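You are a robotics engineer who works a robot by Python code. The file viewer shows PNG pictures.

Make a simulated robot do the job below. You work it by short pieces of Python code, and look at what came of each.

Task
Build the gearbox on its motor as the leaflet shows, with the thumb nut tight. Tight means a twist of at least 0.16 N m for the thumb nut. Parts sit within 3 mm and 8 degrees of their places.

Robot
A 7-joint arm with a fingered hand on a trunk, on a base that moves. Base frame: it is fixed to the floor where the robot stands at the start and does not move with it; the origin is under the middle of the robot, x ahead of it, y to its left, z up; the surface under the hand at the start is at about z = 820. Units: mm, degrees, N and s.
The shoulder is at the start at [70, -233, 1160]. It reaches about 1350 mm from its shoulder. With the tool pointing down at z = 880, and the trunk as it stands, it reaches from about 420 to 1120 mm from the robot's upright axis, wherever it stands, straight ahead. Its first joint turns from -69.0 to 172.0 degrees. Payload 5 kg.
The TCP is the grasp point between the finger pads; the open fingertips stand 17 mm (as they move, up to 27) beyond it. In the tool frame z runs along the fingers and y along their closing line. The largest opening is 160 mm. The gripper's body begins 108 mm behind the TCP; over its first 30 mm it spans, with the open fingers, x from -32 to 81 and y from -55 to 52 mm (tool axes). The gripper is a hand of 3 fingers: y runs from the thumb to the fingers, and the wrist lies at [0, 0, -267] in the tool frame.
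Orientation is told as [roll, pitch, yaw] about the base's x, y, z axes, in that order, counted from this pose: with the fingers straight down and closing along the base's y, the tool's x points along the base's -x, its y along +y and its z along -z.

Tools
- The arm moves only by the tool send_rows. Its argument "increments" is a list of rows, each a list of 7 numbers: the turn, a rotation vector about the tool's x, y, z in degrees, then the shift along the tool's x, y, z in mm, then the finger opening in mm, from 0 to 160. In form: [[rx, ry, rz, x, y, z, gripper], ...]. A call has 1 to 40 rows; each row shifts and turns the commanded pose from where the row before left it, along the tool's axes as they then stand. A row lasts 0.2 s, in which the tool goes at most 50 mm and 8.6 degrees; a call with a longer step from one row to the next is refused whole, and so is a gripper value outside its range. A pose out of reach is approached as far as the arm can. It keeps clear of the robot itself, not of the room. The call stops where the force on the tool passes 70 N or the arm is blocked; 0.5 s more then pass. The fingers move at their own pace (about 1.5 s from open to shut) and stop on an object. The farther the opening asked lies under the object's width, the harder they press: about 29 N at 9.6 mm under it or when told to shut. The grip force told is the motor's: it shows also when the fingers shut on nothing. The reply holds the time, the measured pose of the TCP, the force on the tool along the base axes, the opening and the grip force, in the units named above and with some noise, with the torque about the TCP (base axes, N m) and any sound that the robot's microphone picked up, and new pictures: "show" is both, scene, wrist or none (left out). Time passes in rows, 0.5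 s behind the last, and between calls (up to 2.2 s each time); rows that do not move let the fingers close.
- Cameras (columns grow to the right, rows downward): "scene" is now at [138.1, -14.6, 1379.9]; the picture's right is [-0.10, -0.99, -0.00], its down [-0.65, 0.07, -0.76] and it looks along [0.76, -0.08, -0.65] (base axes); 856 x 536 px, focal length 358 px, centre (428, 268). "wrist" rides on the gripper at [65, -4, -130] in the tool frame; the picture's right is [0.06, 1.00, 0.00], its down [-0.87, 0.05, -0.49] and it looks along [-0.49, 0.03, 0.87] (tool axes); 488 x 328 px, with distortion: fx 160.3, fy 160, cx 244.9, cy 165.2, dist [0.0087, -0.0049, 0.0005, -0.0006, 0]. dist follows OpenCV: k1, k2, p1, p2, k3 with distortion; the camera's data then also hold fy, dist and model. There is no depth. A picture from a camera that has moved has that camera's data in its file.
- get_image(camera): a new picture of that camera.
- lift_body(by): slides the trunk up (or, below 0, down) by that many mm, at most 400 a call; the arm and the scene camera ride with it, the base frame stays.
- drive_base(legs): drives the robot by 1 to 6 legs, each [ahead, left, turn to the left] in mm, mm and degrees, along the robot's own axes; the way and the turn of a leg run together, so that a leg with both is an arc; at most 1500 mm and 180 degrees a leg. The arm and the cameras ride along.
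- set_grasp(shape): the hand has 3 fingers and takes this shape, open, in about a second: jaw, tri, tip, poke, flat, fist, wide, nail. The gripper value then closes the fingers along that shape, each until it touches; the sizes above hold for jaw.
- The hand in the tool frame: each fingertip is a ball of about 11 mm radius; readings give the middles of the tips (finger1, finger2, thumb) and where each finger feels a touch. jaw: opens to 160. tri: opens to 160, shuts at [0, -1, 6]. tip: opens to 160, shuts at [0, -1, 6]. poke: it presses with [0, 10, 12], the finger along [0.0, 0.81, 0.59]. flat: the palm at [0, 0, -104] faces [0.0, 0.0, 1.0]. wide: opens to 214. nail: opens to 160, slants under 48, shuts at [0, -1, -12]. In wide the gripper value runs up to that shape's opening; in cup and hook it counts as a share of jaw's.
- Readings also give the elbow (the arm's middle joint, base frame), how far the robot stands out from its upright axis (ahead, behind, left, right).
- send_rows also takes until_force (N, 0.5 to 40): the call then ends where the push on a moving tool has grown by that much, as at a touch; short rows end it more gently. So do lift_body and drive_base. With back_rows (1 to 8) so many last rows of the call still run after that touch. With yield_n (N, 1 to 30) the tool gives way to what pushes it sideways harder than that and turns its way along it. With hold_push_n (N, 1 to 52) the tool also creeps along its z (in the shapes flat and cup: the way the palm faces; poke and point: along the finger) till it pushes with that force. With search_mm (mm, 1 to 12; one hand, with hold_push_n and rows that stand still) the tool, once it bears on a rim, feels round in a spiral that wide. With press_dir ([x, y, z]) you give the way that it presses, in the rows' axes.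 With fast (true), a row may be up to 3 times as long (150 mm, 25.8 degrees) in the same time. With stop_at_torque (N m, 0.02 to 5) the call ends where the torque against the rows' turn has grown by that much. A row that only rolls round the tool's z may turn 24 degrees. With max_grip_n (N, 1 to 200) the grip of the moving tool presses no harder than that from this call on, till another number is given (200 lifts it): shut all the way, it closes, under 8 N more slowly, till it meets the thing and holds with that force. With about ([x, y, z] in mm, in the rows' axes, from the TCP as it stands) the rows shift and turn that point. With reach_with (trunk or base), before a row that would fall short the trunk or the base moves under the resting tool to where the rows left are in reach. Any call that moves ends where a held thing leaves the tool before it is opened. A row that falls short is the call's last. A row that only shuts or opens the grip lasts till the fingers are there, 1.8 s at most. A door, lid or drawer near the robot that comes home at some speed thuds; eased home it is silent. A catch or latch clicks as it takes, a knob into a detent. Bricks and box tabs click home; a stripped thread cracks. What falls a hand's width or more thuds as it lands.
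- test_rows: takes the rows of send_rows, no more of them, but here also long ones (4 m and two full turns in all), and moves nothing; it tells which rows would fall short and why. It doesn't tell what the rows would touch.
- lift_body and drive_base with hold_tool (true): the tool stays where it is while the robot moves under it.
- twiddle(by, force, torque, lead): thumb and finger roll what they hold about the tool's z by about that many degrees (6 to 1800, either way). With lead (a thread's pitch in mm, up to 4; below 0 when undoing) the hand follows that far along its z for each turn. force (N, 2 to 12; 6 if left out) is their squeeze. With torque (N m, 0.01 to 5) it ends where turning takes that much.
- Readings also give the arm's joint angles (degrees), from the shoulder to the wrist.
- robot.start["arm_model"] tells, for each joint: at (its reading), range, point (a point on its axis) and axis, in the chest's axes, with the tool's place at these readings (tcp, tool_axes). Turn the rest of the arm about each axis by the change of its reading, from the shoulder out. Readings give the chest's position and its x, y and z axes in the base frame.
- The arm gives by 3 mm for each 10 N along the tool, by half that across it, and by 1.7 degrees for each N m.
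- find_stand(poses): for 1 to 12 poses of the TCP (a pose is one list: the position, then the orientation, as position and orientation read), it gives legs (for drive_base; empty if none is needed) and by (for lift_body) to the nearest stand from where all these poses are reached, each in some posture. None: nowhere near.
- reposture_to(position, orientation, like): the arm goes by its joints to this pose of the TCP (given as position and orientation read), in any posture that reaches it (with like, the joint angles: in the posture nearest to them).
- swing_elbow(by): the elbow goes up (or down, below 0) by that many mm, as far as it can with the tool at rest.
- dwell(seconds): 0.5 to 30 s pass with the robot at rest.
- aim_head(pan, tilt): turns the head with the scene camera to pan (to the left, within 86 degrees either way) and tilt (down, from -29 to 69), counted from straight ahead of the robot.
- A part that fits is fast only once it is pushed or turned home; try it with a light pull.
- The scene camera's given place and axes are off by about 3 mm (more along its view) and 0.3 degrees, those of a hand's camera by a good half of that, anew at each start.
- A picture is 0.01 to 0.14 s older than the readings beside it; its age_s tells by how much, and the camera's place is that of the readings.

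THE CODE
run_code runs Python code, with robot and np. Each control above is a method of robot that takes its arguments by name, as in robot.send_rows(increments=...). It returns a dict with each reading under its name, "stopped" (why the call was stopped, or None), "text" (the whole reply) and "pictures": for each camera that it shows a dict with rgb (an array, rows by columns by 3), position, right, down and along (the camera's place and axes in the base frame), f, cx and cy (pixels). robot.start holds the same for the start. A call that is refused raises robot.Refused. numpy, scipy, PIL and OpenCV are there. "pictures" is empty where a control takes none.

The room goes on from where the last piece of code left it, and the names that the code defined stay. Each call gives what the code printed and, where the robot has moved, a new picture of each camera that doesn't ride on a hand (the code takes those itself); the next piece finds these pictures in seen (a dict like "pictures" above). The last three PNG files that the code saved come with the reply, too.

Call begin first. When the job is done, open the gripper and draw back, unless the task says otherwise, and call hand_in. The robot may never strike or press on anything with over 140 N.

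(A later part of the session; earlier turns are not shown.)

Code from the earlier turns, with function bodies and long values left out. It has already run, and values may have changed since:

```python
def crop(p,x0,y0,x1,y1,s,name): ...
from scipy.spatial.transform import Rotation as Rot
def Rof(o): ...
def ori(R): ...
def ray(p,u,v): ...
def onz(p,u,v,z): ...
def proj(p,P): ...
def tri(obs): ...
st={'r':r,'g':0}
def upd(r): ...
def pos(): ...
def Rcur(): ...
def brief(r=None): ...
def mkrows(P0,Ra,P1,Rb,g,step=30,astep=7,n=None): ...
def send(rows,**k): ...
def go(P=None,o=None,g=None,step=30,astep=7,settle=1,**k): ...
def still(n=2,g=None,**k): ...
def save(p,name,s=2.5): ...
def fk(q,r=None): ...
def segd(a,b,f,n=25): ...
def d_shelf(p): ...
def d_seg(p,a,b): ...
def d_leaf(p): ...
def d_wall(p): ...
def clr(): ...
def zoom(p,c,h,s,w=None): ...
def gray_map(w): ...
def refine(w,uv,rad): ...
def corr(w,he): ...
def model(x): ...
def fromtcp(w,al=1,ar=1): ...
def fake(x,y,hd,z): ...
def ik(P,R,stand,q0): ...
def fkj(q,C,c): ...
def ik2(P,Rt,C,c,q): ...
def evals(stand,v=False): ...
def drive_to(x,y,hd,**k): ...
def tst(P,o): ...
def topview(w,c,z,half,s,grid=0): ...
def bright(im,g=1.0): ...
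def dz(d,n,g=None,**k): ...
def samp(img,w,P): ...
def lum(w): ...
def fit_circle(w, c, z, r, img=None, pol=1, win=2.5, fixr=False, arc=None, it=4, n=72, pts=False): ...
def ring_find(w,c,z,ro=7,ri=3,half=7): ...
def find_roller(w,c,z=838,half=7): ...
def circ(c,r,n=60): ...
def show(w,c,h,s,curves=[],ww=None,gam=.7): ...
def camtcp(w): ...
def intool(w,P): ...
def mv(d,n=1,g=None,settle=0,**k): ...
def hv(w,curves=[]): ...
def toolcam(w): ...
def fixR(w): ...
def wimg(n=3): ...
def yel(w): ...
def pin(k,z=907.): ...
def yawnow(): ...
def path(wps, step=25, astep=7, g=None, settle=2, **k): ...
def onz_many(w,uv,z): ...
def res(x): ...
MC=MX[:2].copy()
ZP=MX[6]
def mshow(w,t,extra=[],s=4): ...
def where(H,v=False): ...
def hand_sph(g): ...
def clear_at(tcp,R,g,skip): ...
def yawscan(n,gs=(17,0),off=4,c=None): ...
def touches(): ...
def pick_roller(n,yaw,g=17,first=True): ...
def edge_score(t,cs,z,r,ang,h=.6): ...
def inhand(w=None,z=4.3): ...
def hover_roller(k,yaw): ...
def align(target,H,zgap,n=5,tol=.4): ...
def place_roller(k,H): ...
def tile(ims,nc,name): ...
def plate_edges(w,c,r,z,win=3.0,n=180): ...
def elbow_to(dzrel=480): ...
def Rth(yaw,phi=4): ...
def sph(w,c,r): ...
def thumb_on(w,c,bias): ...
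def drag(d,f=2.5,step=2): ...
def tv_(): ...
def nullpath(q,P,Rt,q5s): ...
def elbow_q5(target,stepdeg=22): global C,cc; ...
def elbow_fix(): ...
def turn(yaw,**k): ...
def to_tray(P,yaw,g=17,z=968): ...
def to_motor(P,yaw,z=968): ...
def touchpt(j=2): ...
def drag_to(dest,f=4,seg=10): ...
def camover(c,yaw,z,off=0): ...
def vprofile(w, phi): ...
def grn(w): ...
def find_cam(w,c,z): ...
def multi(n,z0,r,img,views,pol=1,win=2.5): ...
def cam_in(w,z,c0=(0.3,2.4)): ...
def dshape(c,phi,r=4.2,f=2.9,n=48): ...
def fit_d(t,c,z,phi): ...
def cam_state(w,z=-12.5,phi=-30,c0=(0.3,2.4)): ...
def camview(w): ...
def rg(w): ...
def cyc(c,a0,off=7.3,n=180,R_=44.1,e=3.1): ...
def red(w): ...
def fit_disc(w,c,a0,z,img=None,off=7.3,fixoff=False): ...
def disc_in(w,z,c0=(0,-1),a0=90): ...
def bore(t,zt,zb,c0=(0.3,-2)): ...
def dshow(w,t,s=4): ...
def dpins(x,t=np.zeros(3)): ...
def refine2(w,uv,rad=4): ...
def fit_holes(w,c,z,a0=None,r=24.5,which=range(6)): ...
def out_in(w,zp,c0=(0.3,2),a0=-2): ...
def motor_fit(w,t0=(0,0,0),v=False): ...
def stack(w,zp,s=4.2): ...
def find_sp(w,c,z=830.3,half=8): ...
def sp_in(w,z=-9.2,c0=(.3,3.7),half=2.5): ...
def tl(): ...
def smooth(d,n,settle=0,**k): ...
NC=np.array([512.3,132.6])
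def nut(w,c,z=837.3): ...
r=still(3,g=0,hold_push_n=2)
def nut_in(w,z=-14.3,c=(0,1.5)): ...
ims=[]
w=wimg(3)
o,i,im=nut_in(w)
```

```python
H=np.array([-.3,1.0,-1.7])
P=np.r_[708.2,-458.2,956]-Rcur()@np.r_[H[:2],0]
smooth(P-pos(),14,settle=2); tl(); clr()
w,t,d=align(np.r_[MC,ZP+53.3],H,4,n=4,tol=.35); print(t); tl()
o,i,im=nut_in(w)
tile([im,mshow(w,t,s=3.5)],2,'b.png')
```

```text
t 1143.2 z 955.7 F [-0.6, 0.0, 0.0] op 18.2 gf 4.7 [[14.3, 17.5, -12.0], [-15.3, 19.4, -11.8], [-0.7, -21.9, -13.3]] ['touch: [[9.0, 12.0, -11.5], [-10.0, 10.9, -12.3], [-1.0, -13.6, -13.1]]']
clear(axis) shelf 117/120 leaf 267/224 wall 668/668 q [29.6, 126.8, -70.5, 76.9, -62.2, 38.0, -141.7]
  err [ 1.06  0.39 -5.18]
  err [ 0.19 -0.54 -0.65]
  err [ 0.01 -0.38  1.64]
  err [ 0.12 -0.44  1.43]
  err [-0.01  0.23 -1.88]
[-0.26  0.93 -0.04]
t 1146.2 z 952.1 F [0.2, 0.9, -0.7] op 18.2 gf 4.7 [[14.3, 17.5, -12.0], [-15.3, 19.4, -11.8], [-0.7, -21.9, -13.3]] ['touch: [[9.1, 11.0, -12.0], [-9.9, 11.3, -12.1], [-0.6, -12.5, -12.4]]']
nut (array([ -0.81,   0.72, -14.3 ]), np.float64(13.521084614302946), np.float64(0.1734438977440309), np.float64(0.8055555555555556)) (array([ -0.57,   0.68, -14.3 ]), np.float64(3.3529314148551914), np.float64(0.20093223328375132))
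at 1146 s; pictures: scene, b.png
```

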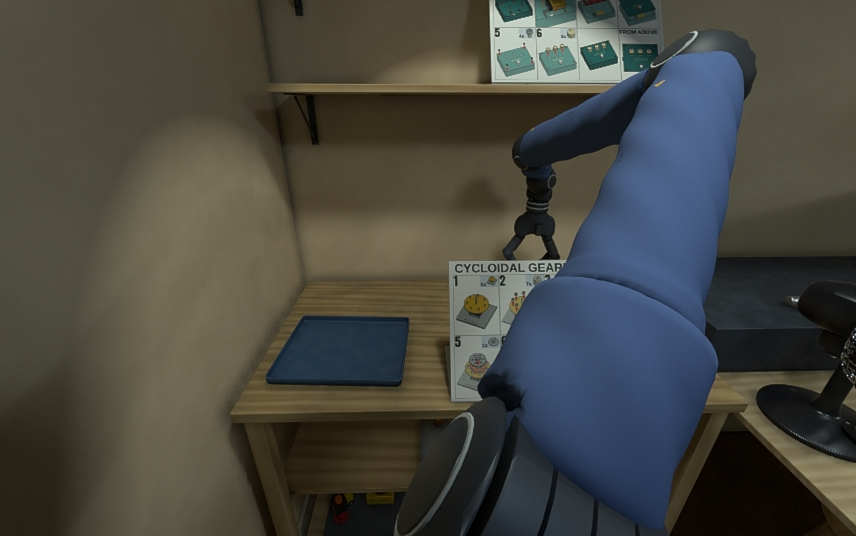

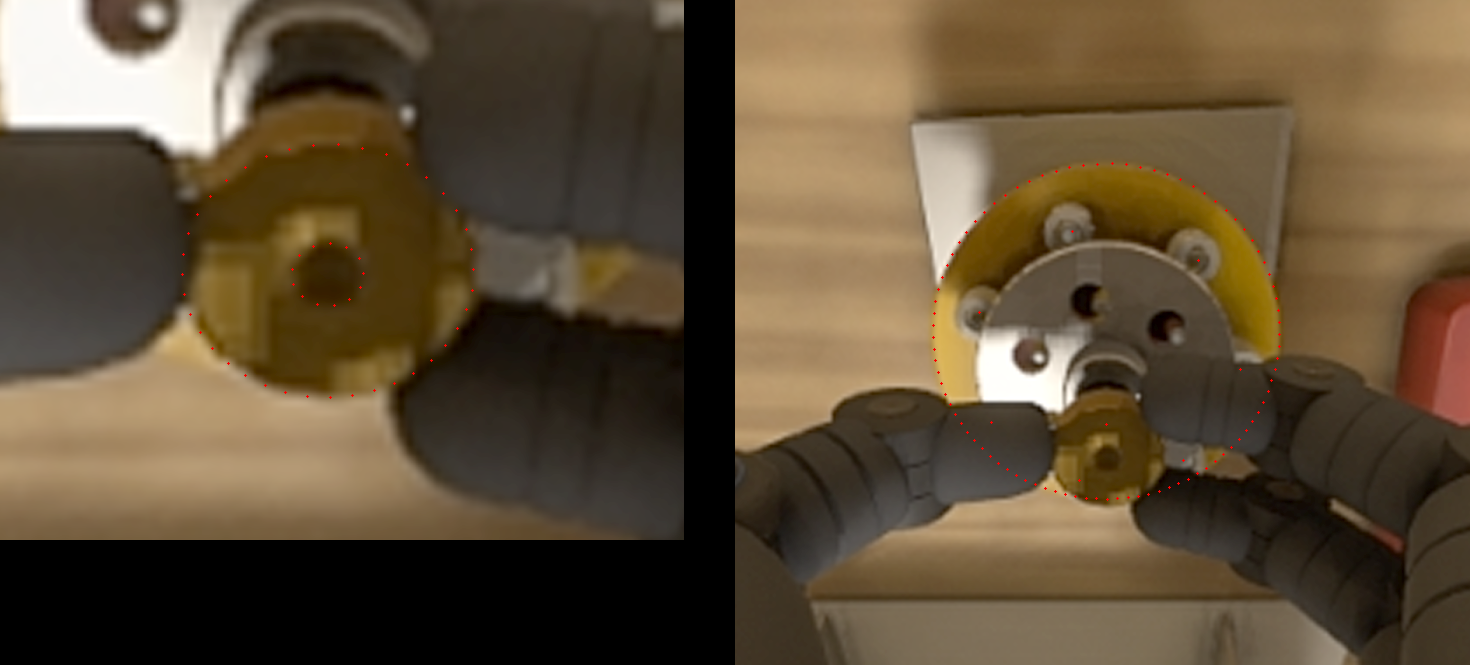

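```python
H=np.array([-.3,.85,-1.7])
r=mv([0,0,-12],20,until_force=2.5); print(r['stopped']); tl()
still(2); tl()
w,t,cur=where(H,v=True); print('bottom above ZP',cur[2]-ZP,'xy',cur[:2]-MC)
o,i,im=nut_in(w)
tile([im],1,'b.png'); print(st['r']['text'])
```

```text
stopped in row 18: the force on the tool changed by as much as was asked; the commanded pose now lies on the row's line, as far along as the tool got
t 1150.3 z 941.7 F [-1.5, 1.2, -1.0] op 17.0 gf 5.7 [[14.7, 16.9, -13.3], [-15.4, 19.2, -11.1], [-0.1, -23.0, -12.7]] ['touch: [[9.7, 10.3, -12.9], [-10.5, 11.4, -11.2], [-0.9, -13.5, -12.6]]']
t 1150.7 z 941.9 F [-2.4, 0.7, -1.4] op 16.6 gf 4.7 [[14.5, 16.9, -12.3], [-15.2, 18.0, -10.2], [0.8, -23.1, -11.0]] ['touch: [[8.3, 11.2, -11.9], [-10.2, 9.9, -11.1], [-0.6, -13.6, -12.6]]']
motor_fit [-1.62  1.53 -0.06] 83 res 0.25
bottom above ZP 50.442568836018154 xy [-0.07 -0.65]
nut (array([ -0.86,   0.37, -14.3 ]), np.float64(13.265710303724079), np.float64(0.23064751684140372), np.float64(0.7777777777777778)) (array([ -0.39,   0.16, -14.3 ]), np.float64(3.469247262289435), np.float64(0.10634344450406519))
time_s: 1150.7
position: [711.1, -457.9, 941.9]
orientation: [-0.1, 0.1, 169.9]
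contact_force: [-2.4, 0.7, -1.4]
mean force: [-1.62, 1.43, -1.09]
torque: [-0.01, -0.03, 0.01]
opening: 16.6
gripper_force: 4.7
shape: nail
fingertips: [[14.5, 16.9, -12.3], [-15.2, 18.0, -10.2], [0.8, -23.1, -11.0]]
touch: [[8.3, 11.2, -11.9], [-10.2, 9.9, -11.1], [-0.6, -13.6, -12.6]]
joint angles: [30.1, 126.1, -71.4, 77.0, -61.4, 37.3, -141.2]
elbow: [272.3, -449.4, 1428.1]
joints allow a turn about the tool's z of: [320.0, -110.0]
trunk travel left (down, up): [-551.0, 389.0]
robot x, y, heading: [-318.7, -51.7, 61.9]
stands out: [280.0, 280.0, 280.0, 1185.0]
chest position: [-308.4, -53.6, 1160.5]
chest axes: [[0.4728, 0.8812, -0.0003], [-0.8811, 0.4728, 0.0072], [0.0064, -0.0032, 1.0]]
head pan, tilt: [-70.0, 24.9]
stops so far: 1
at 1151 s; pictures: scene, b.png
```

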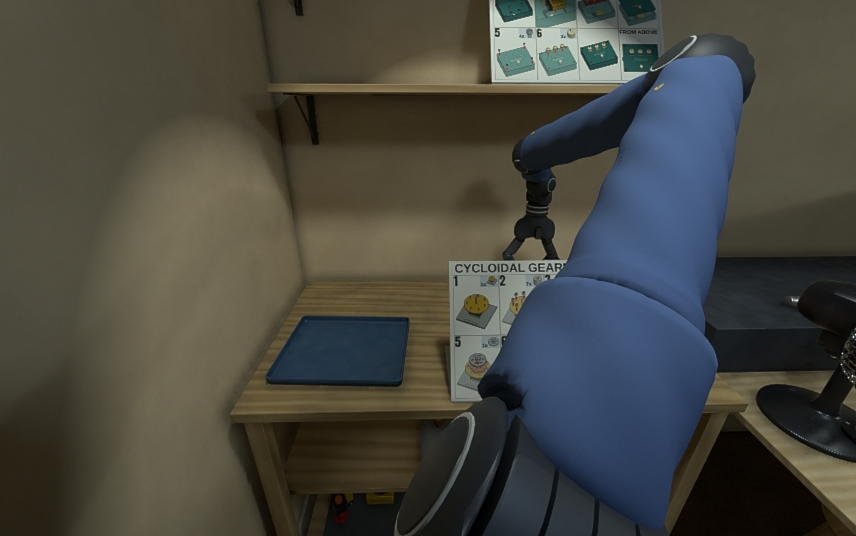

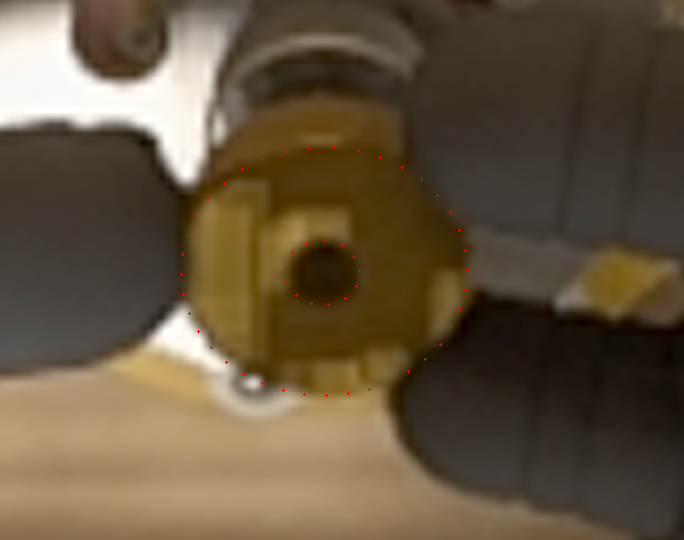

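```python
def tq():
    r=st['r']; print('t %.1f'%r['time_s'],r['position'],r['orientation'],'F',r.get('mean force',r['contact_force']),'T',r['torque'],'op',r['opening'],'gf',r['gripper_force'],'|',r['stopped'],[l for l in r['text'].split('\n') if 'sound' in l.lower() or 'heard' in l.lower()])
mv([-.5,.5,0],1,settle=3); tq()
still(5,hold_push_n=2); tq()
ims=[]
for k in range(3):
    r=send([[0,0,6,0,0,0,0]]*10+[[0]*7]*3,hold_push_n=2,about=[-.3,.85,0],stop_at_torque=0.1); tq()
    w,t,cur=where(H); print('bottom above ZP %.2f'%(cur[2]-ZP),'xy',cur[:2]-MC); ims.append(mshow(w,t,s=3))
    if r['stopped'] or np.linalg.norm(r['contact_force'][:2])>6: break
tile(ims,3,'b.png')
```

```text
t 1151.6 [710.6, -457.4, 942.0] [-0.1, 0.1, 169.9] F [0.78, -0.59, -1.08] T [-0.02, 0.04, -0.02] op 16.5 gf 4.8 | None []
t 1152.8 [710.9, -457.5, 941.2] [-0.1, 0.1, 170.0] F [0.0, -0.41, 1.58] T [0.0, -0.03, 0.01] op 16.6 gf 5.8 | None []
t 1155.7 [711.5, -458.3, 941.0] [0.2, -0.1, 110.0] F [0.54, -1.96, 0.83] T [-0.02, -0.02, 0.06] op 17.5 gf 5.2 | None []
bottom above ZP 47.91 xy [-0.46  0.51]
t 1158.5 [710.0, -458.6, 941.5] [0.4, -0.3, 49.9] F [-2.17, -2.29, 1.57] T [0.04, -0.01, 0.05] op 17.6 gf 5.0 | None []
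bottom above ZP 47.13 xy [0.29 0.94]
t 1161.3 [708.8, -459.0, 939.3] [0.2, -0.1, -9.8] F [-1.49, -1.18, 1.98] T [0.0, -0.01, 0.01] op 17.3 gf 5.1 | None []
bottom above ZP 47.11 xy [0.9  0.56]
at 1161 s; pictures: scene, b.png
```

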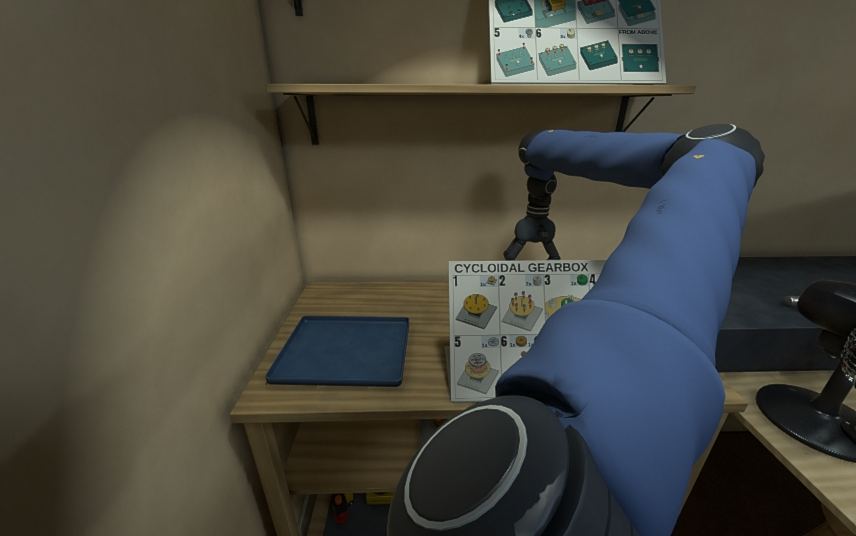

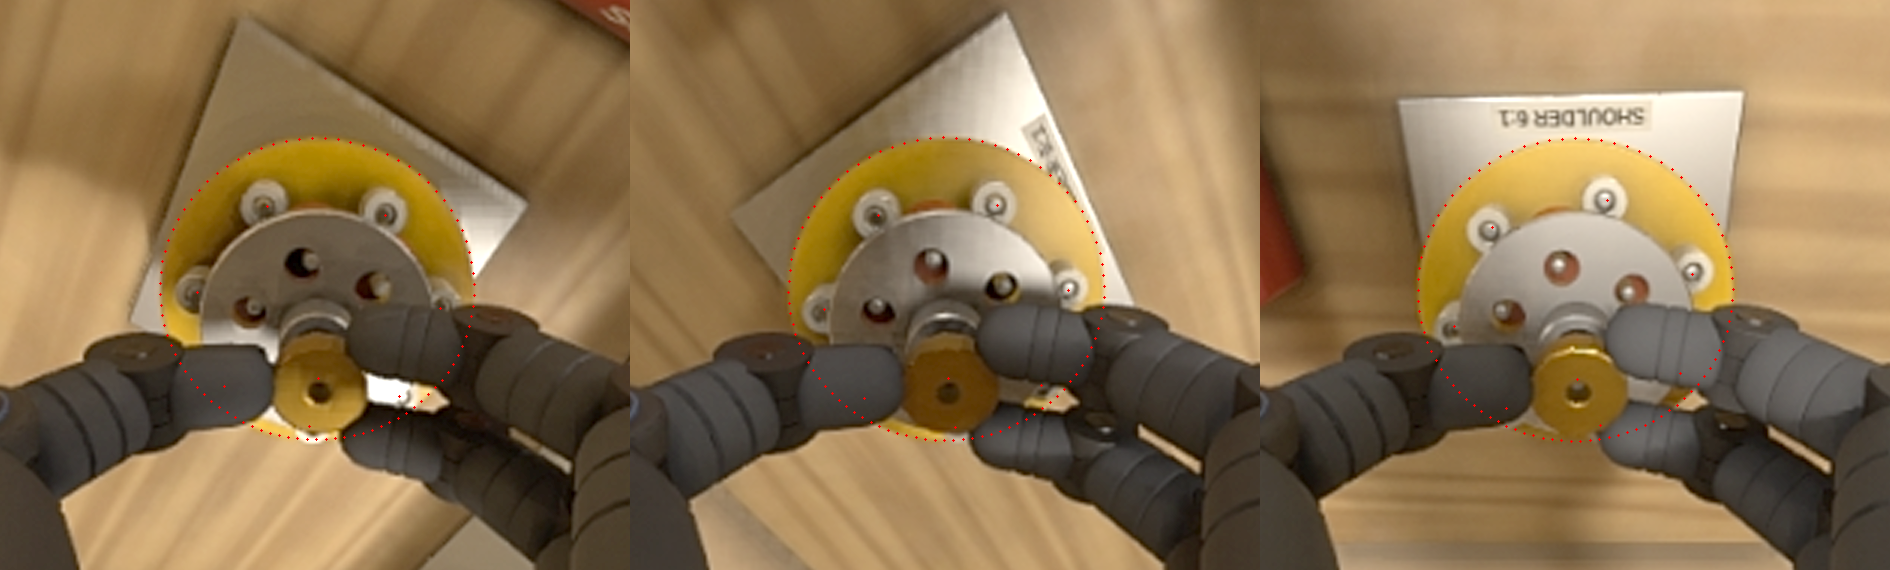

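```python
clr(); tl(); print(st['r']['elbow'])
w=wimg(4); t=motor_fit(w,v=True); o,i,im=nut_in(w)
print('cam in motor frame',w['position']-t-np.r_[MC,ZP])
# height of the nut's top, if it is on the axis
from scipy.optimize import least_squares
def nut_top(w,t):
    best=[]
    for z in np.arange(52,66,.5):
        f=fit_circle(w,(MC+t[:2]),ZP+t[2]+z,13.5,pol=0,win=1.5,it=2)
        best.append((np.linalg.norm(f[0][:2]-MC-t[:2]),z,f[1],f[3]))
    best.sort(); return best[:3]
print(nut_top(w,t))
tile([im,mshow(w,t,s=3.5)],2,'b.png')
```

```text
clear(axis) shelf 121/121 leaf 226/226 wall 690/690 q [53.6, 120.2, -68.2, 71.6, -85.0, 19.8, 27.3]
t 1161.3 z 939.3 F [-1.5, -1.0, 2.1] op 17.3 gf 5.1 [[15.0, 17.1, -12.4], [-14.2, 18.6, -11.4], [0.0, -22.6, -12.8]] ['touch: [[8.7, 11.2, -12.3], [-10.4, 11.2, -12.2], [-1.3, -13.9, -14.2]]']
[274.9, -506.2, 1321.6]
motor_fit [-1.69  0.24 -0.08] 100 res 0.12
nut (array([ -0.71,   0.67, -14.3 ]), np.float64(13.787208424458512), np.float64(0.1990821574879158), np.float64(0.8055555555555556)) (array([ -0.3 ,   0.55, -14.3 ]), np.float64(3.4735290379591275), np.float64(0.08516621339622521))
cam in motor frame [-65.24   5.72 175.84]
[(np.float64(0.3476058428289581), np.float64(62.0), np.float64(13.542215395112937), np.float64(0.8194444444444444)), (np.float64(0.37871301838681287), np.float64(61.5), np.float64(13.593231186054819), np.float64(0.8194444444444444)), (np.float64(0.5234270109124439), np.float64(62.5), np.float64(13.475696941577217), np.float64(0.8194444444444444))]
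at 1161 s; pictures: b.png
```

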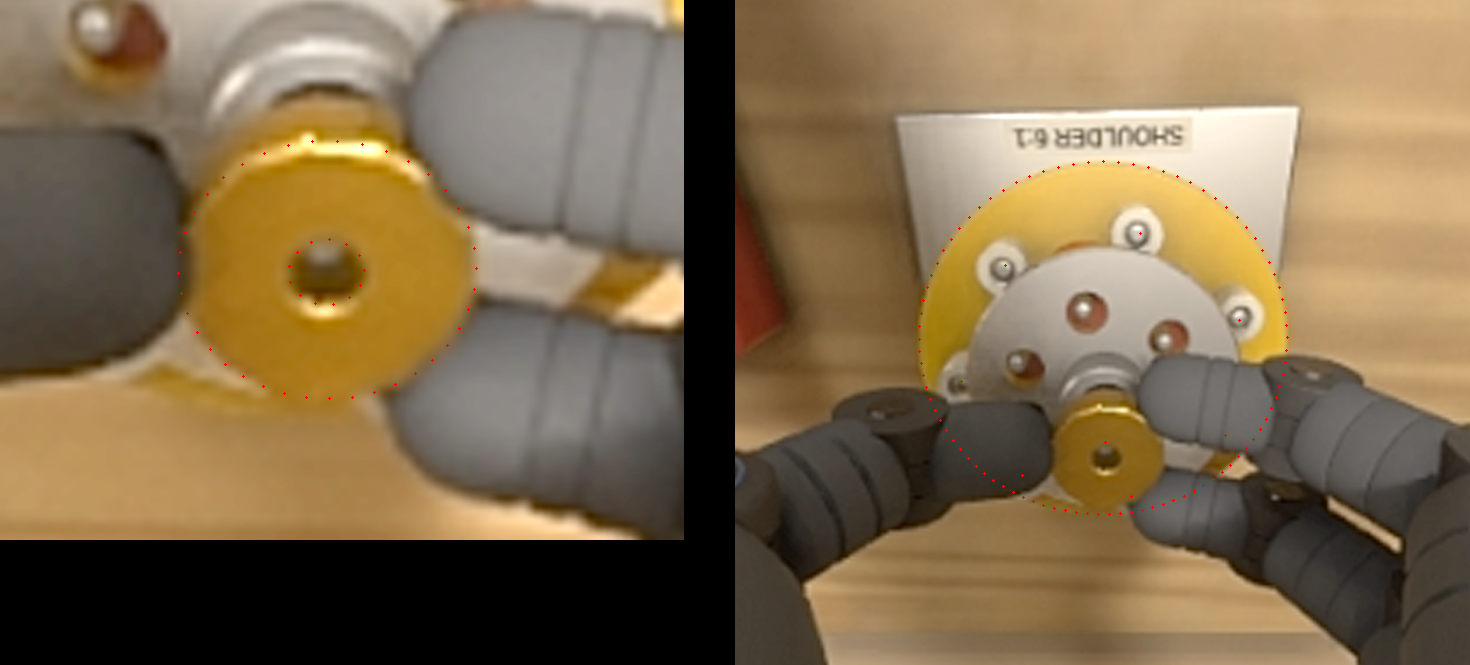

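```python
mv([-.4,-.3,0],1,settle=3); tq()
r=mv([0,0,3],6,settle=3,until_force=3.5); tq(); tl()
r=still(3); tq()
```

```text
t 1162.3 [708.8, -458.9, 939.8] [0.2, 0.0, -9.8] F [-0.89, -0.94, 0.38] T [0.0, -0.02, 0.02] op 17.3 gf 3.5 | None []
t 1164.3 [708.9, -460.9, 940.4] [0.2, 0.0, -9.8] F [-0.47, -0.34, -2.94] T [0.03, -0.02, -0.03] op 17.1 gf 5.3 | None []
t 1164.3 z 940.4 F [-1.5, -0.7, -2.0] op 17.1 gf 5.3 [[15.1, 18.0, -11.4], [-15.2, 18.6, -11.3], [-0.2, -22.9, -13.4]] ['touch: [[8.2, 12.4, -12.0], [-8.8, 10.8, -10.3], [-0.7, -12.8, -12.8]]']
t 1165.0 [708.9, -460.9, 940.4] [0.2, 0.0, -9.8] F [-0.65, 0.03, -3.78] T [-0.01, 0.03, -0.01] op 17.0 gf 5.1 | None []
at 1165 s; pictures: scene
```

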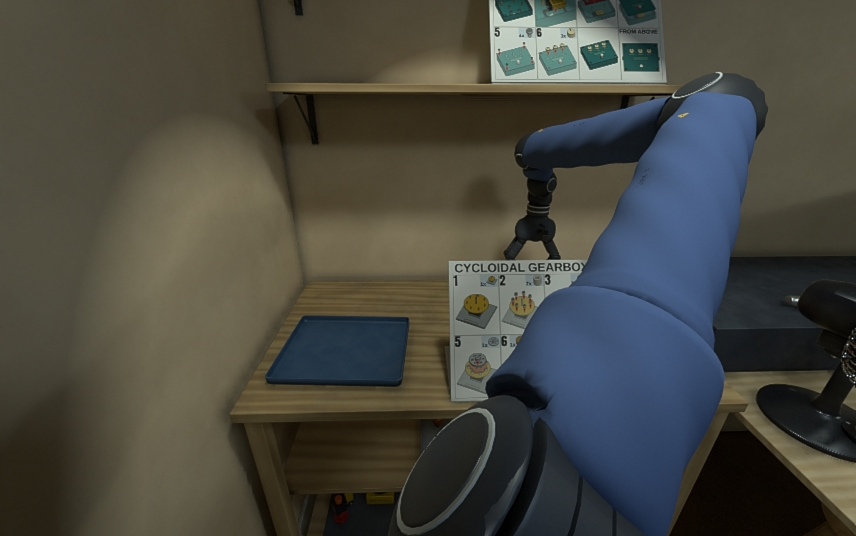

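```python
mv([0,0,-2.2],3,settle=2); tq()
still(3,g=34); mv([0,0,-1.2],1,settle=2); tq()
w=wimg(3); t=motor_fit(w); print(nut_top(w,t)); print('axis in tool',intool(w,np.r_[MC,ZP+58]+t))
r=upd(robot.twiddle(by=360,lead=1,force=5,torque=0.1)); print(r['text'])
st['g']=r['opening']
w=wimg(3); t=motor_fit(w); print(nut_top(w,t)); clr()
tile([mshow(w,t,s=4)],1,'b.png')
```

```text
t 1166.1 [709.0, -459.9, 941.6] [0.4, 0.0, -9.8] F [-1.18, -1.43, -0.35] T [0.0, -0.02, 0.0] op 17.1 gf 5.2 | None []
t 1168.4 [709.5, -459.2, 939.7] [0.3, 0.0, -9.7] F [-0.06, 0.36, 0.07] T [-0.01, 0.01, 0.01] op 33.4 gf 0.1 | None []
[(np.float64(0.18007691987869462), np.float64(55.0), np.float64(14.824116503508145), np.float64(0.6666666666666666)), (np.float64(0.30429654235934855), np.float64(55.5), np.float64(14.778560540284712), np.float64(0.6666666666666666)), (np.float64(0.3458621387587558), np.float64(54.5), np.float64(14.883241659474663), np.float64(0.6388888888888888))]
axis in tool [  0.53  -0.19 -12.91]
time_s: 1196.8
position: [709.3, -458.6, 940.4]
orientation: [0.4, 0.5, -10.5]
contact_force: [-0.3, -1.3, -0.1]
mean force: [-0.14, 0.13, 0.06]
torque: [0.04, 0.02, 0.03]
opening: 25.9
gripper_force: 0.1
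shape: nail
fingertips: [[14.5, 23.2, -12.3], [-14.9, 22.9, -11.4], [-0.4, -25.5, -12.9]]
joint angles: [34.6, 124.7, -70.7, 75.3, -67.2, 34.8, 35.5]
elbow: [274.9, -461.8, 1406.8]
trunk travel left (down, up): [-549.0, 391.0]
robot x, y, heading: [-318.7, -51.7, 61.9]
stands out: [280.0, 280.0, 280.0, 1165.0]
chest position: [-310.0, -53.2, 1159.8]
chest axes: [[0.4728, 0.8812, -0.0001], [-0.8811, 0.4728, 0.0073], [0.0065, -0.0033, 1.0]]
head pan, tilt: [-70.0, 24.9]
stops so far: 1
fingers rolled: 360.0
strokes: 4
[(np.float64(0.26734674084090937), np.float64(60.5), np.float64(13.841443841240922), np.float64(0.9305555555555556)), (np.float64(0.2687013635742497), np.float64(56.0), np.float64(15.493431086182817), np.float64(0.7638888888888888)), (np.float64(0.2742447137225103), np.float64(61.0), np.float64(13.794295834110722), np.float64(0.9305555555555556))]
clear(axis) shelf 127/131 leaf 253/224 wall 673/673 q [34.6, 124.7, -70.7, 75.3, -67.2, 34.8, 35.5]
at 1197 s; pictures: scene, b.png
```

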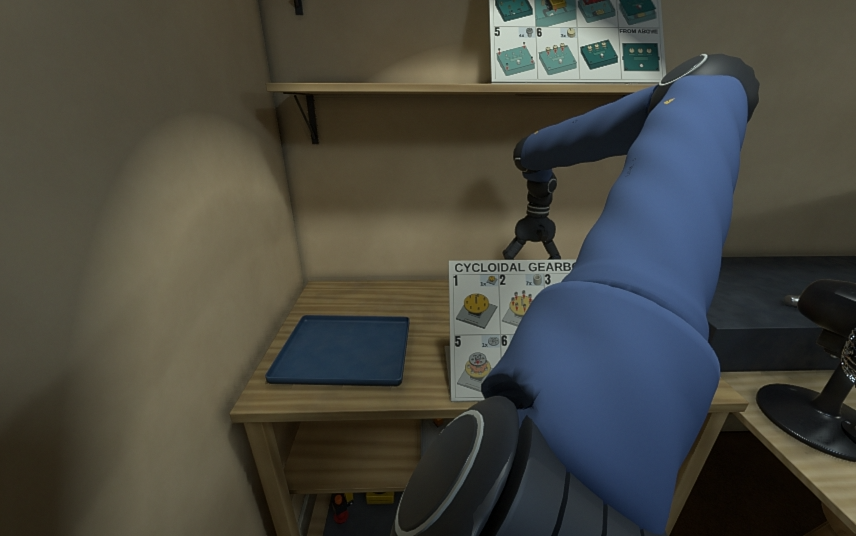

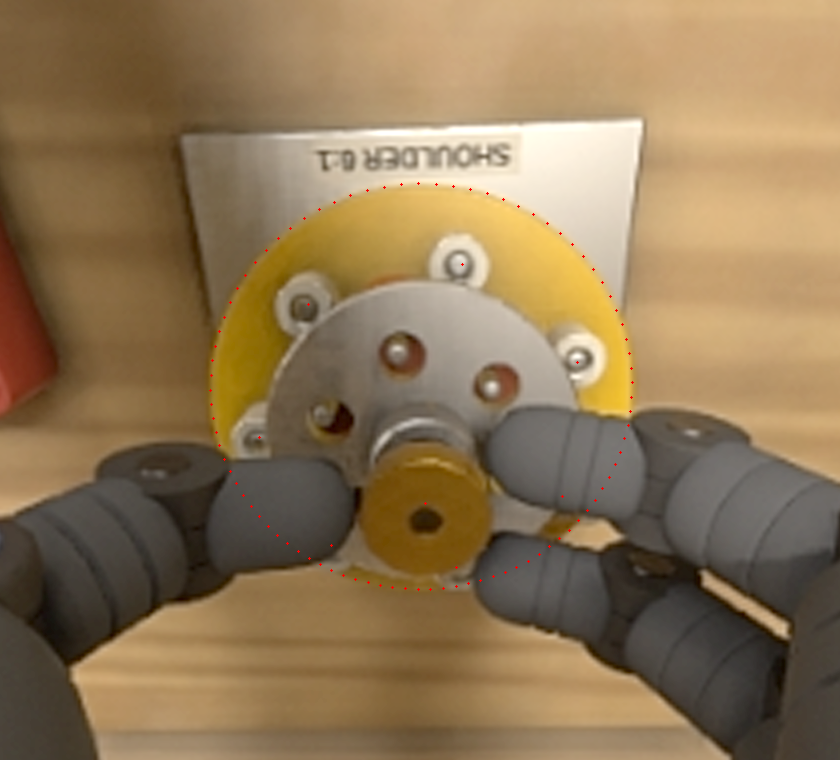

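```python
mv([0,0,-1],1,settle=1)
r=upd(robot.twiddle(by=1080,lead=1,force=5,torque=0.1)); print(r['text'])
st['g']=r['opening']
w=wimg(3); t=motor_fit(w); print(nut_top(w,t)); clr(); print('axis in tool',intool(w,np.r_[MC,ZP+58]+t))
tile([mshow(w,t,s=4),show(w,np.r_[MC,ZP+55]+t,30,10,[],ww=34)],2,'b.png')
```

```text
time_s: 1273.1
position: [710.1, -458.6, 937.3]
orientation: [1.2, 0.8, -5.2]
contact_force: [0.2, 0.8, -0.4]
mean force: [0.76, -0.15, -0.11]
torque: [0.01, -0.02, 0.0]
opening: 25.3
gripper_force: 0.1
shape: nail
fingertips: [[15.2, 24.2, -11.1], [-14.5, 24.5, -10.4], [-0.4, -25.5, -12.9]]
joint angles: [33.2, 124.9, -71.3, 75.4, -65.1, 36.8, 31.1]
elbow: [274.7, -455.2, 1411.4]
trunk travel left (down, up): [-549.0, 391.0]
robot x, y, heading: [-318.7, -51.7, 61.9]
stands out: [280.0, 280.0, 280.0, 1167.0]
chest position: [-310.0, -53.2, 1159.8]
chest axes: [[0.4728, 0.8812, -0.0001], [-0.8811, 0.4728, 0.0073], [0.0065, -0.0033, 1.0]]
head pan, tilt: [-70.0, 24.9]
stops so far: 1
fingers rolled: 955.0
strokes: 9
stopped: the twist at the wrist rose to the torque asked for
[(np.float64(0.18100713616253378), np.float64(58.5), np.float64(13.484148254298262), np.float64(0.9444444444444444)), (np.float64(0.22842960091074638), np.float64(59.0), np.float64(13.42747730472147), np.float64(0.9305555555555556)), (np.float64(0.2467549967288382), np.float64(61.5), np.float64(13.807965963236079), np.float64(0.9166666666666666))]
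clear(axis) shelf 130/135 leaf 252/225 wall 677/677 q [33.2, 124.9, -71.3, 75.4, -65.1, 36.8, 31.1]
axis in tool [  0.67  -0.46 -15.59]
at 1273 s; pictures: scene, b.png
```

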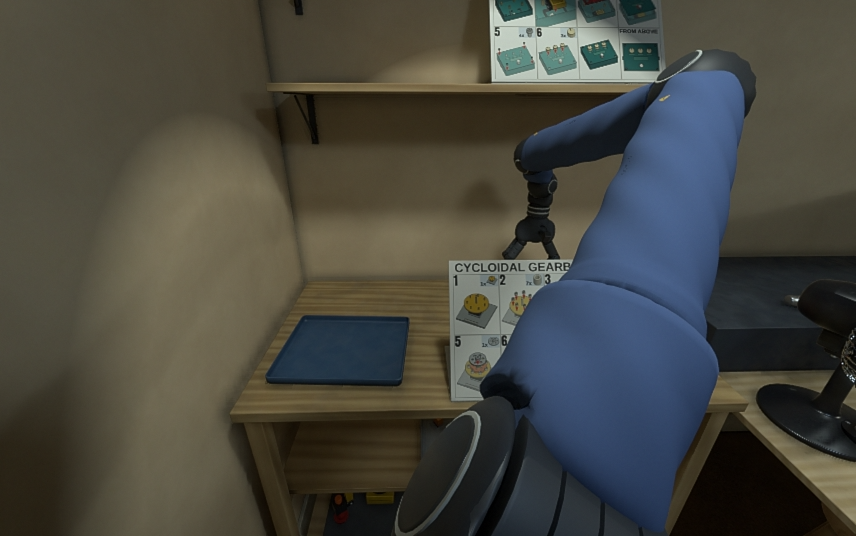

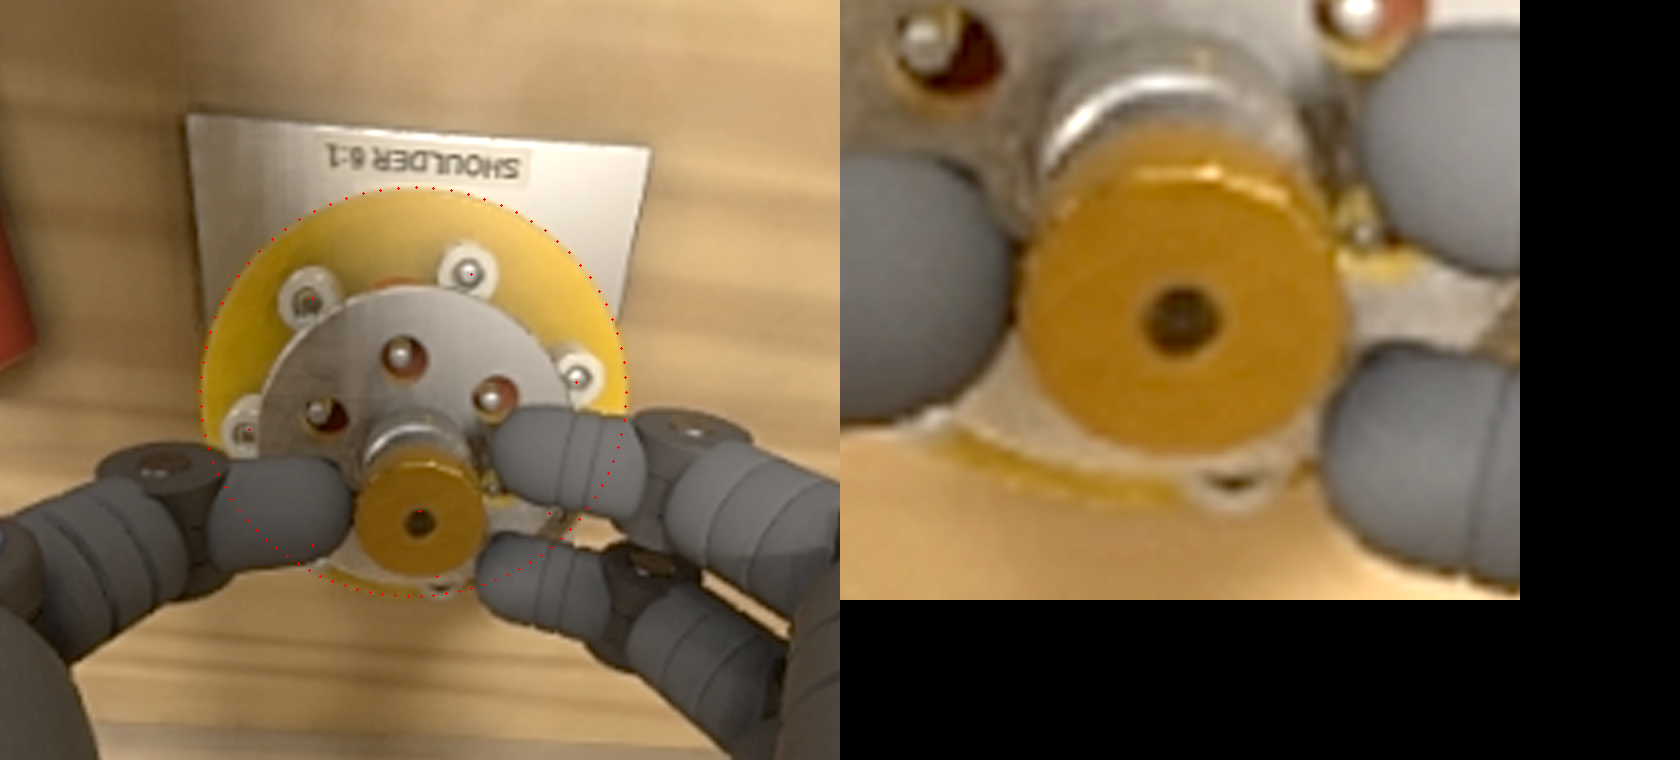

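```python
still(2,g=34)
go(pos(),[0,0,-5],settle=2)
w,t,d=align(np.r_[MC,ZP+58.3],np.array([-.3,.9,-16.3]),0,n=2,tol=.4)
def Tm(n=6):
    T=[];F=[]
    for k in range(n):
        r=upd(robot.dwell(seconds=.5)); T.append(r['torque']); F.append(r['mean force'])
    return np.round(np.mean(T,0),3),np.round(np.mean(F,0),2)
T0,F0=Tm(12); print('zero',T0,F0)
still(1,g=0,max_grip_n=10); still(3,g=0); tl(); print(Tm())
for k in range(6):
    r=send([[0,0,1.5,0,0,0,0]]*2+[[0]*7],about=[-.3,.9,0]); T,F=Tm(5); print(r['orientation'],T,F,st['r']['opening'])
    if T[2]-T0[2]>.12: break
tl()
```

```text
err [-1.45 -1.96 -0.25]
  err [ 0.39 -0.01 -0.48]
zero [-0.   -0.01  0.  ] [-0.04  0.08 -0.02]
t 1283.7 z 936.2 F [-0.2, 1.2, -0.7] op 17.5 gf 7.2 [[16.2, 17.1, -12.0], [-14.6, 19.1, -12.2], [-0.7, -21.4, -13.6]] ['touch: [[8.1, 11.8, -12.0], [-9.4, 13.0, -11.5], [0.2, -12.9, -14.2]]']
(array([0., 0., 0.]), array([0.45, 1.5 , 0.15]))
[0.2, 0.0, -7.8] [0.01 0.03 0.04] [2.56 0.04 0.07] 16.3
[0.2, -0.2, -10.9] [ 0.01 -0.01  0.08] [-0.76  0.82  0.08] 16.3
[0.1, -0.1, -13.7] [-0.02 -0.01  0.12] [-1.37  1.7   0.06] 16.2
[0.1, 0.0, -16.7] [ 0.   -0.02  0.11] [-2.4   2.01  0.05] 15.9
[-0.1, -0.2, -19.6] [ 0.01 -0.02  0.15] [-2.08  1.53  0.09] 15.7
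t 1303.4 z 936.8 F [-1.8, 2.0, 0.3] op 15.7 gf 10.4 [[14.5, 15.7, -12.4], [-14.4, 19.6, -11.0], [-0.1, -21.2, -14.8]] ['touch: [[8.5, 10.5, -12.8], [-11.2, 11.7, -11.7], [-0.7, -11.7, -13.2]]']
at 1303 s; pictures: scene
```

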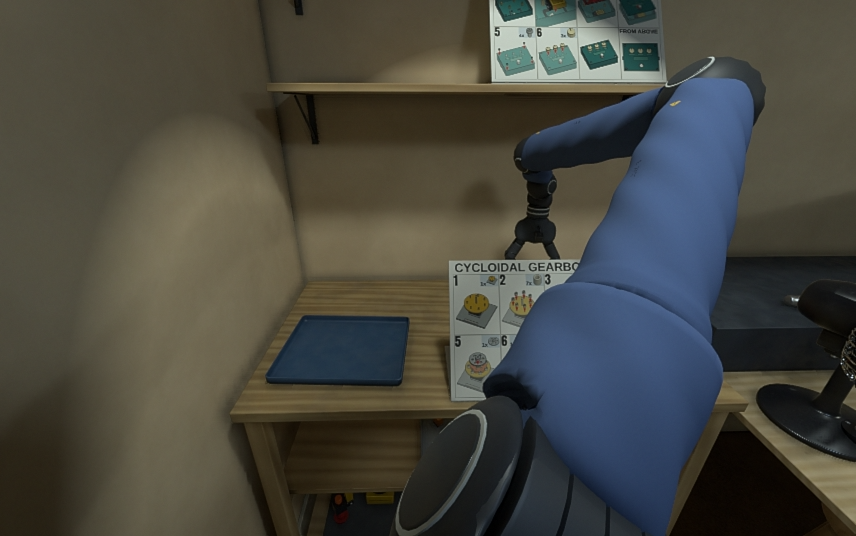

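```python
mv([-.3,.3,0],1,settle=1,max_grip_n=14); still(3); tl(); print(Tm(5))
for k in range(10):
    r=send([[0,0,1.5,0,0,0,0]]*2+[[0]*7],about=[-.3,.9,0]); T,F=Tm(6); print(r['orientation'],T,F,st['r']['opening'],[l for l in r['text'].split('\n') if 'sound' in l.lower()])
    if T[2]>.225 or np.linalg.norm(F)>8: break
tl(); print(Tm(12))
w=wimg(3); t=motor_fit(w); print(nut_top(w,t))
tile([mshow(w,t,s=4)],1,'b.png')
```

```text
t 1304.5 z 936.6 F [-1.3, 0.4, 0.0] op 15.3 gf 13.7 [[15.6, 15.2, -11.2], [-14.9, 18.5, -12.3], [-0.1, -21.2, -14.8]] ['touch: [[9.4, 10.2, -12.6], [-11.2, 11.7, -12.0], [-1.3, -12.2, -14.0]]']
(array([ 0.  , -0.02,  0.12]), array([-1.47,  0.52,  0.32]))
[0.1, 0.1, -22.4] [ 0.01 -0.03  0.17] [-1.57  1.21 -0.01] 15.3 []
[0.1, 0.0, -25.4] [-0.01 -0.04  0.2 ] [-1.95  2.4  -0.16] 15.4 []
[0.2, -0.2, -28.4] [-0.   -0.04  0.22] [-2.68  2.33  0.09] 15.4 []
[0.0, -0.4, -31.4] [-0.01 -0.01  0.22] [-1.34  2.08 -0.04] 15.1 []
[-0.2, -0.2, -34.3] [-0.01 -0.01  0.26] [-1.5   2.29  0.03] 15.4 []
t 1325.8 z 936.5 F [-1.1, 2.0, -0.5] op 15.4 gf 14.2 [[15.6, 15.2, -11.2], [-14.5, 19.0, -11.9], [-0.1, -21.2, -14.8]] ['touch: [[8.8, 10.4, -11.8], [-9.9, 13.1, -12.0], [-0.3, -12.1, -13.6]]']
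(array([-0.02, -0.01,  0.24]), array([-1.43,  2.27, -0.06]))
[(np.float64(0.2476930989202624), np.float64(62.0), np.float64(14.235160408518922), np.float64(0.7638888888888888)), (np.float64(0.3700712775878268), np.float64(62.5), np.float64(14.18817602379289), np.float64(0.7638888888888888)), (np.float64(0.42204293490200606), np.float64(61.5), np.float64(14.241995680085104), np.float64(0.7638888888888888))]
at 1332 s; pictures: scene, b.png
```

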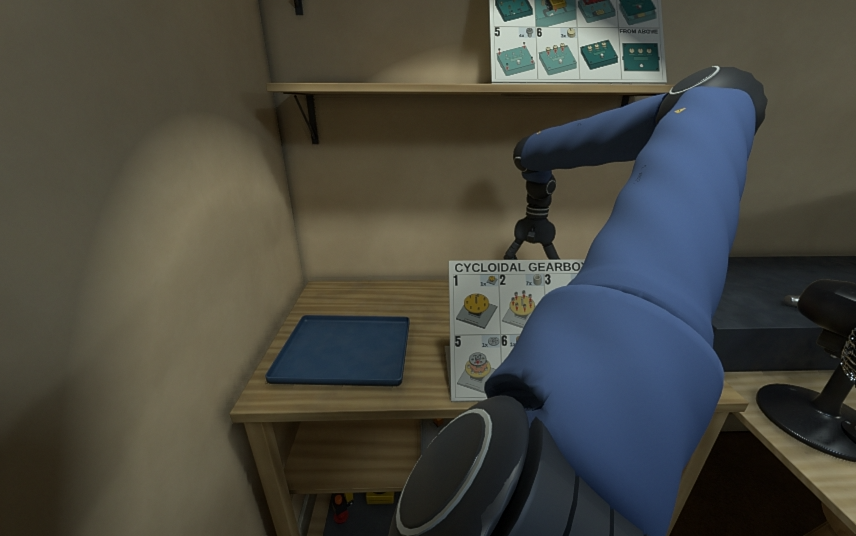

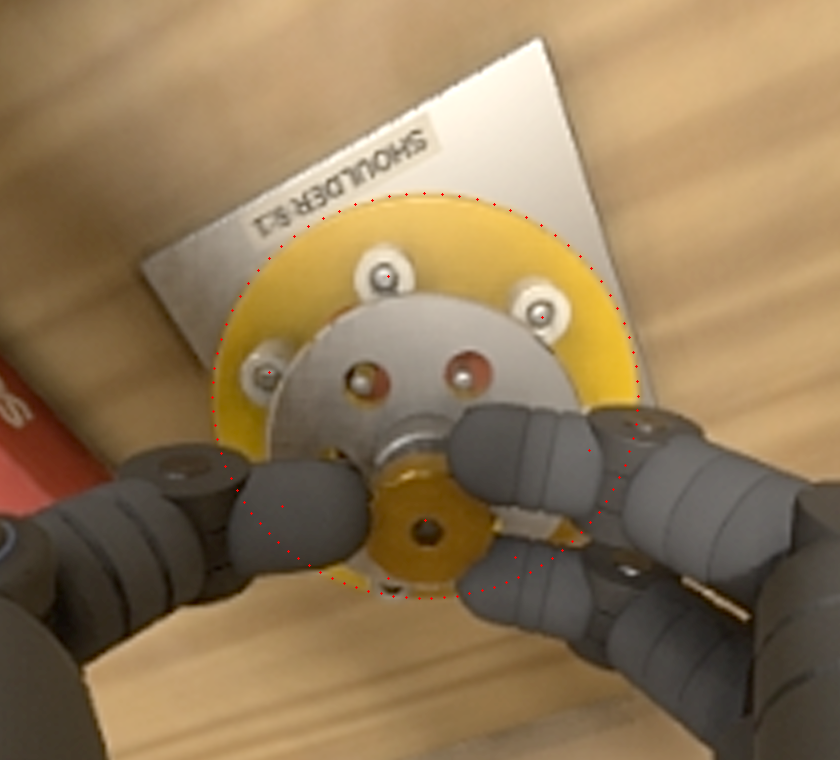

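```python
still(4,g=40); tl(); print(Tm(4))
mv([0,0,30],6,settle=1,until_force=5); tl(); clr()
w=wimg(5); t=motor_fit(w,v=True); print(nut_top(w,t)); im1=mshow(w,t,s=4)
path([([705,-390,968],-34)],step=12,settle=0)
path([([700,-330,962],-90)],step=15,settle=3); clr()
w=wimg(6); t=motor_fit(w,v=True)
im2=show(w,np.r_[MC,ZP+30]+t,50,7.6,[],ww=60)
tile([im1,im2],2,'b.png')
```

```text
t 1333.8 z 936.4 F [0.3, 0.0, -0.3] op 40.7 gf 0.1 [[14.7, 31.2, -11.7], [-14.8, 30.4, -11.9], [0.0, -31.7, -12.7]] []
(array([0.01, 0.01, 0.  ]), array([ 0.07,  0.2 , -0.09]))
t 1337.5 z 967.0 F [-0.4, 0.8, -0.4] op 40.7 gf 0.0 [[14.7, 31.2, -11.7], [-14.8, 30.4, -11.9], [0.0, -31.7, -12.7]] []
clear(axis) shelf 104/106 leaf 272/223 wall 670/670 q [33.9, 126.2, -68.4, 75.7, -69.5, 34.7, 58.9]
motor_fit [-1.98 -0.29  0.  ] 112 res 0.20
[(np.float64(0.5014193034262608), np.float64(60.5), np.float64(13.09868145595601), np.float64(0.9861111111111112)), (np.float64(0.521548766807508), np.float64(60.0), np.float64(13.126613747512513), np.float64(1.0)), (np.float64(0.5983054995489098), np.float64(61.0), np.float64(13.047324678641615), np.float64(0.9861111111111112))]
clear(axis) shelf 112/112 leaf 269/201 wall 555/555 q [30.7, 124.9, -58.6, 85.4, -69.7, 30.9, 127.2]
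motor_fit [-2.01  1.16  0.02] 65 res 0.49
at 1342 s; pictures: scene, b.png
```

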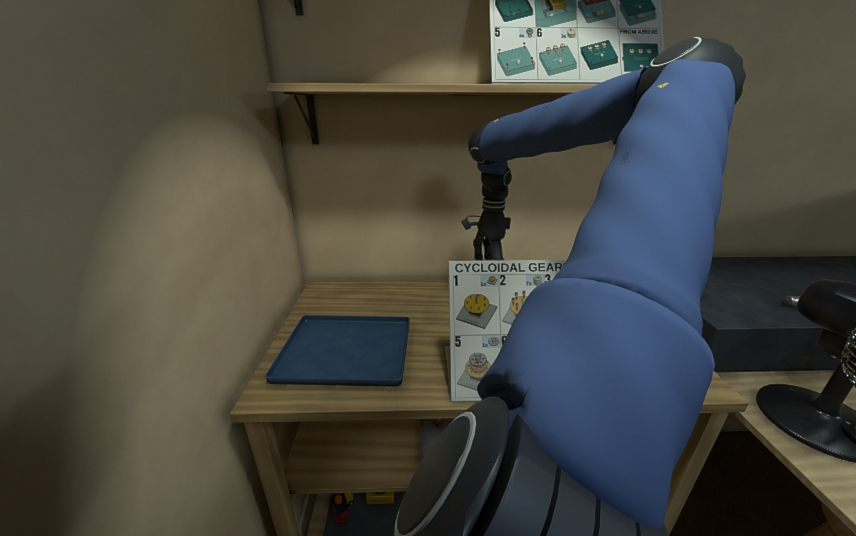

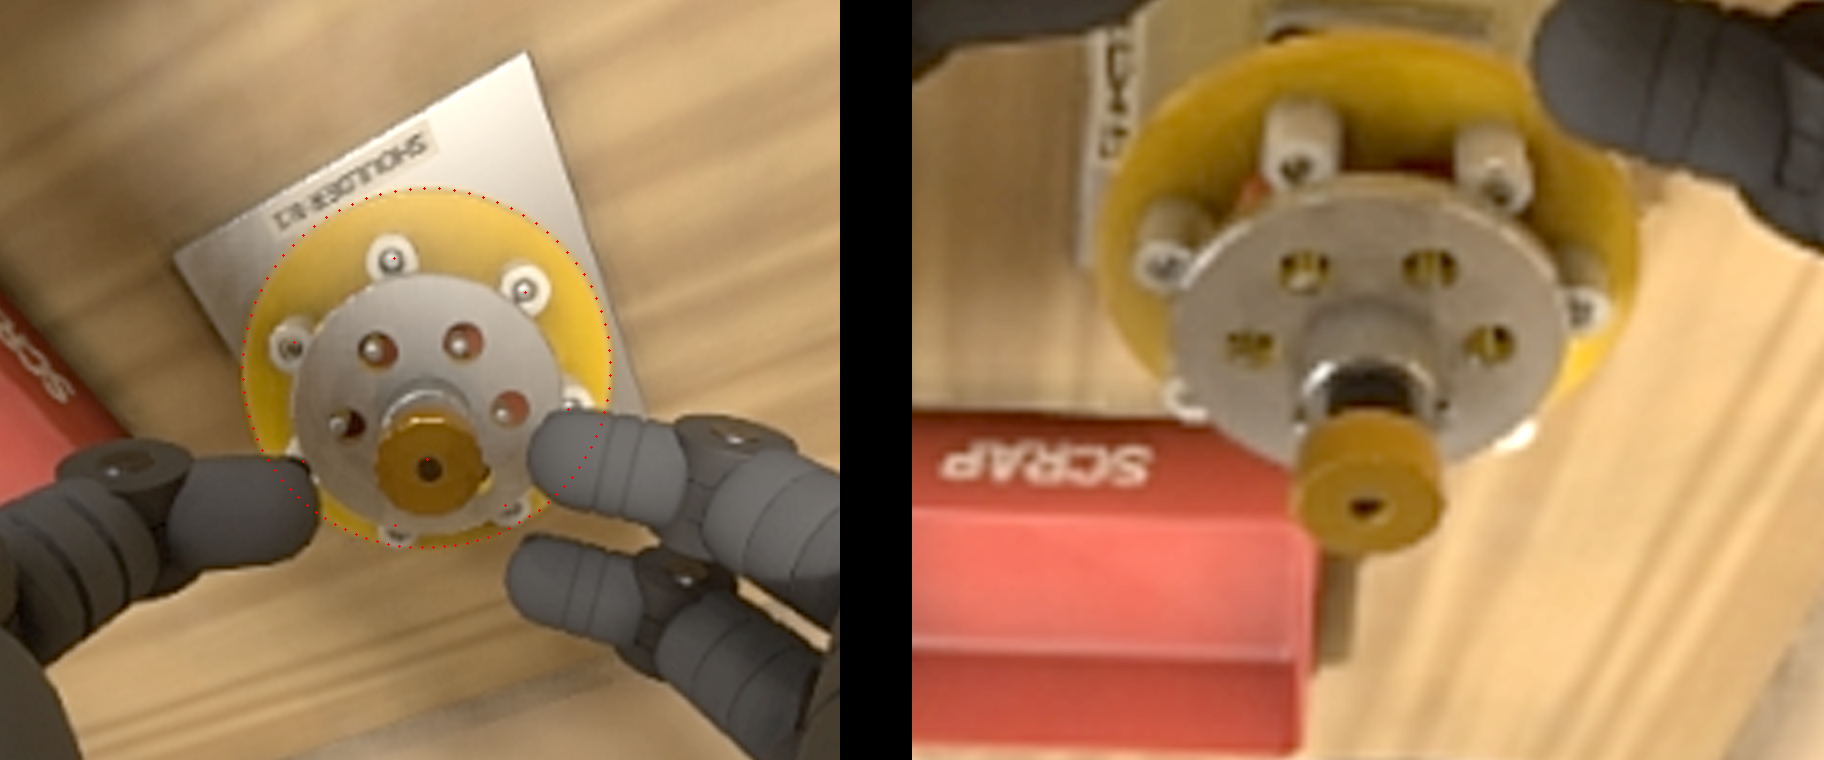

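```python
R=Rof([0,0,-90]); R=Rot.from_euler('x',-28,degrees=True).as_matrix()@R; print(R[:,2])
rows=mkrows(pos(),Rcur(),np.array([705,-325,895.]),R,st['g'],12,4)
print(robot.test_rows(increments=rows)['text'][:300])
path([([703,-310,930],-90)],step=12,settle=0)
go([705,-328,893],R,step=8,astep=4,settle=3,until_force=5); clr(); brief()
w=wimg(10); t=motor_fit(w,v=True); print(w['position'])
cs=[circ(np.r_[MC,ZP]+t,60,90)]
im=show(w,np.r_[MC,ZP+28]+t,40,10,[],ww=56)
tile([im],1,'b.png')
```

```text
[ 0.   -0.47 -0.88]
every row is in reach
fingertips at the last pose, as now bent (base frame): [[736.0, -306.0, 899.0], [736.0, -333.0, 913.0], [673.0, -319.0, 907.0]]
clear(axis) shelf 193/219 leaf 196/183 wall 411/411 q [3.0, 121.9, -46.5, 90.0, -71.6, 15.1, 140.2]
positi=[704.3, -328.3, 891.2] | orient=[0.3, -27.7, -90.2] | contac=[-0.3, -0.1, 0.2] | mean f=[0.34, -0.23, 0.13] | torque=[-0.04, 0.01, -0.01] | openin=40.7 | grippe=0.1 | finger=[[14.7, 31.2, -11.7], [-14.8, 30.4, -11.9], [0.0, -31.7, -12.7]] | elbow=[360.6, -321.1, 1434.5] ['stops so far: 1']
motor_fit [-1.61  1.85 -0.08] 24 res 0.78
[ 699.2 -208.8  977.3]
at 1345 s; pictures: scene, b.png
```

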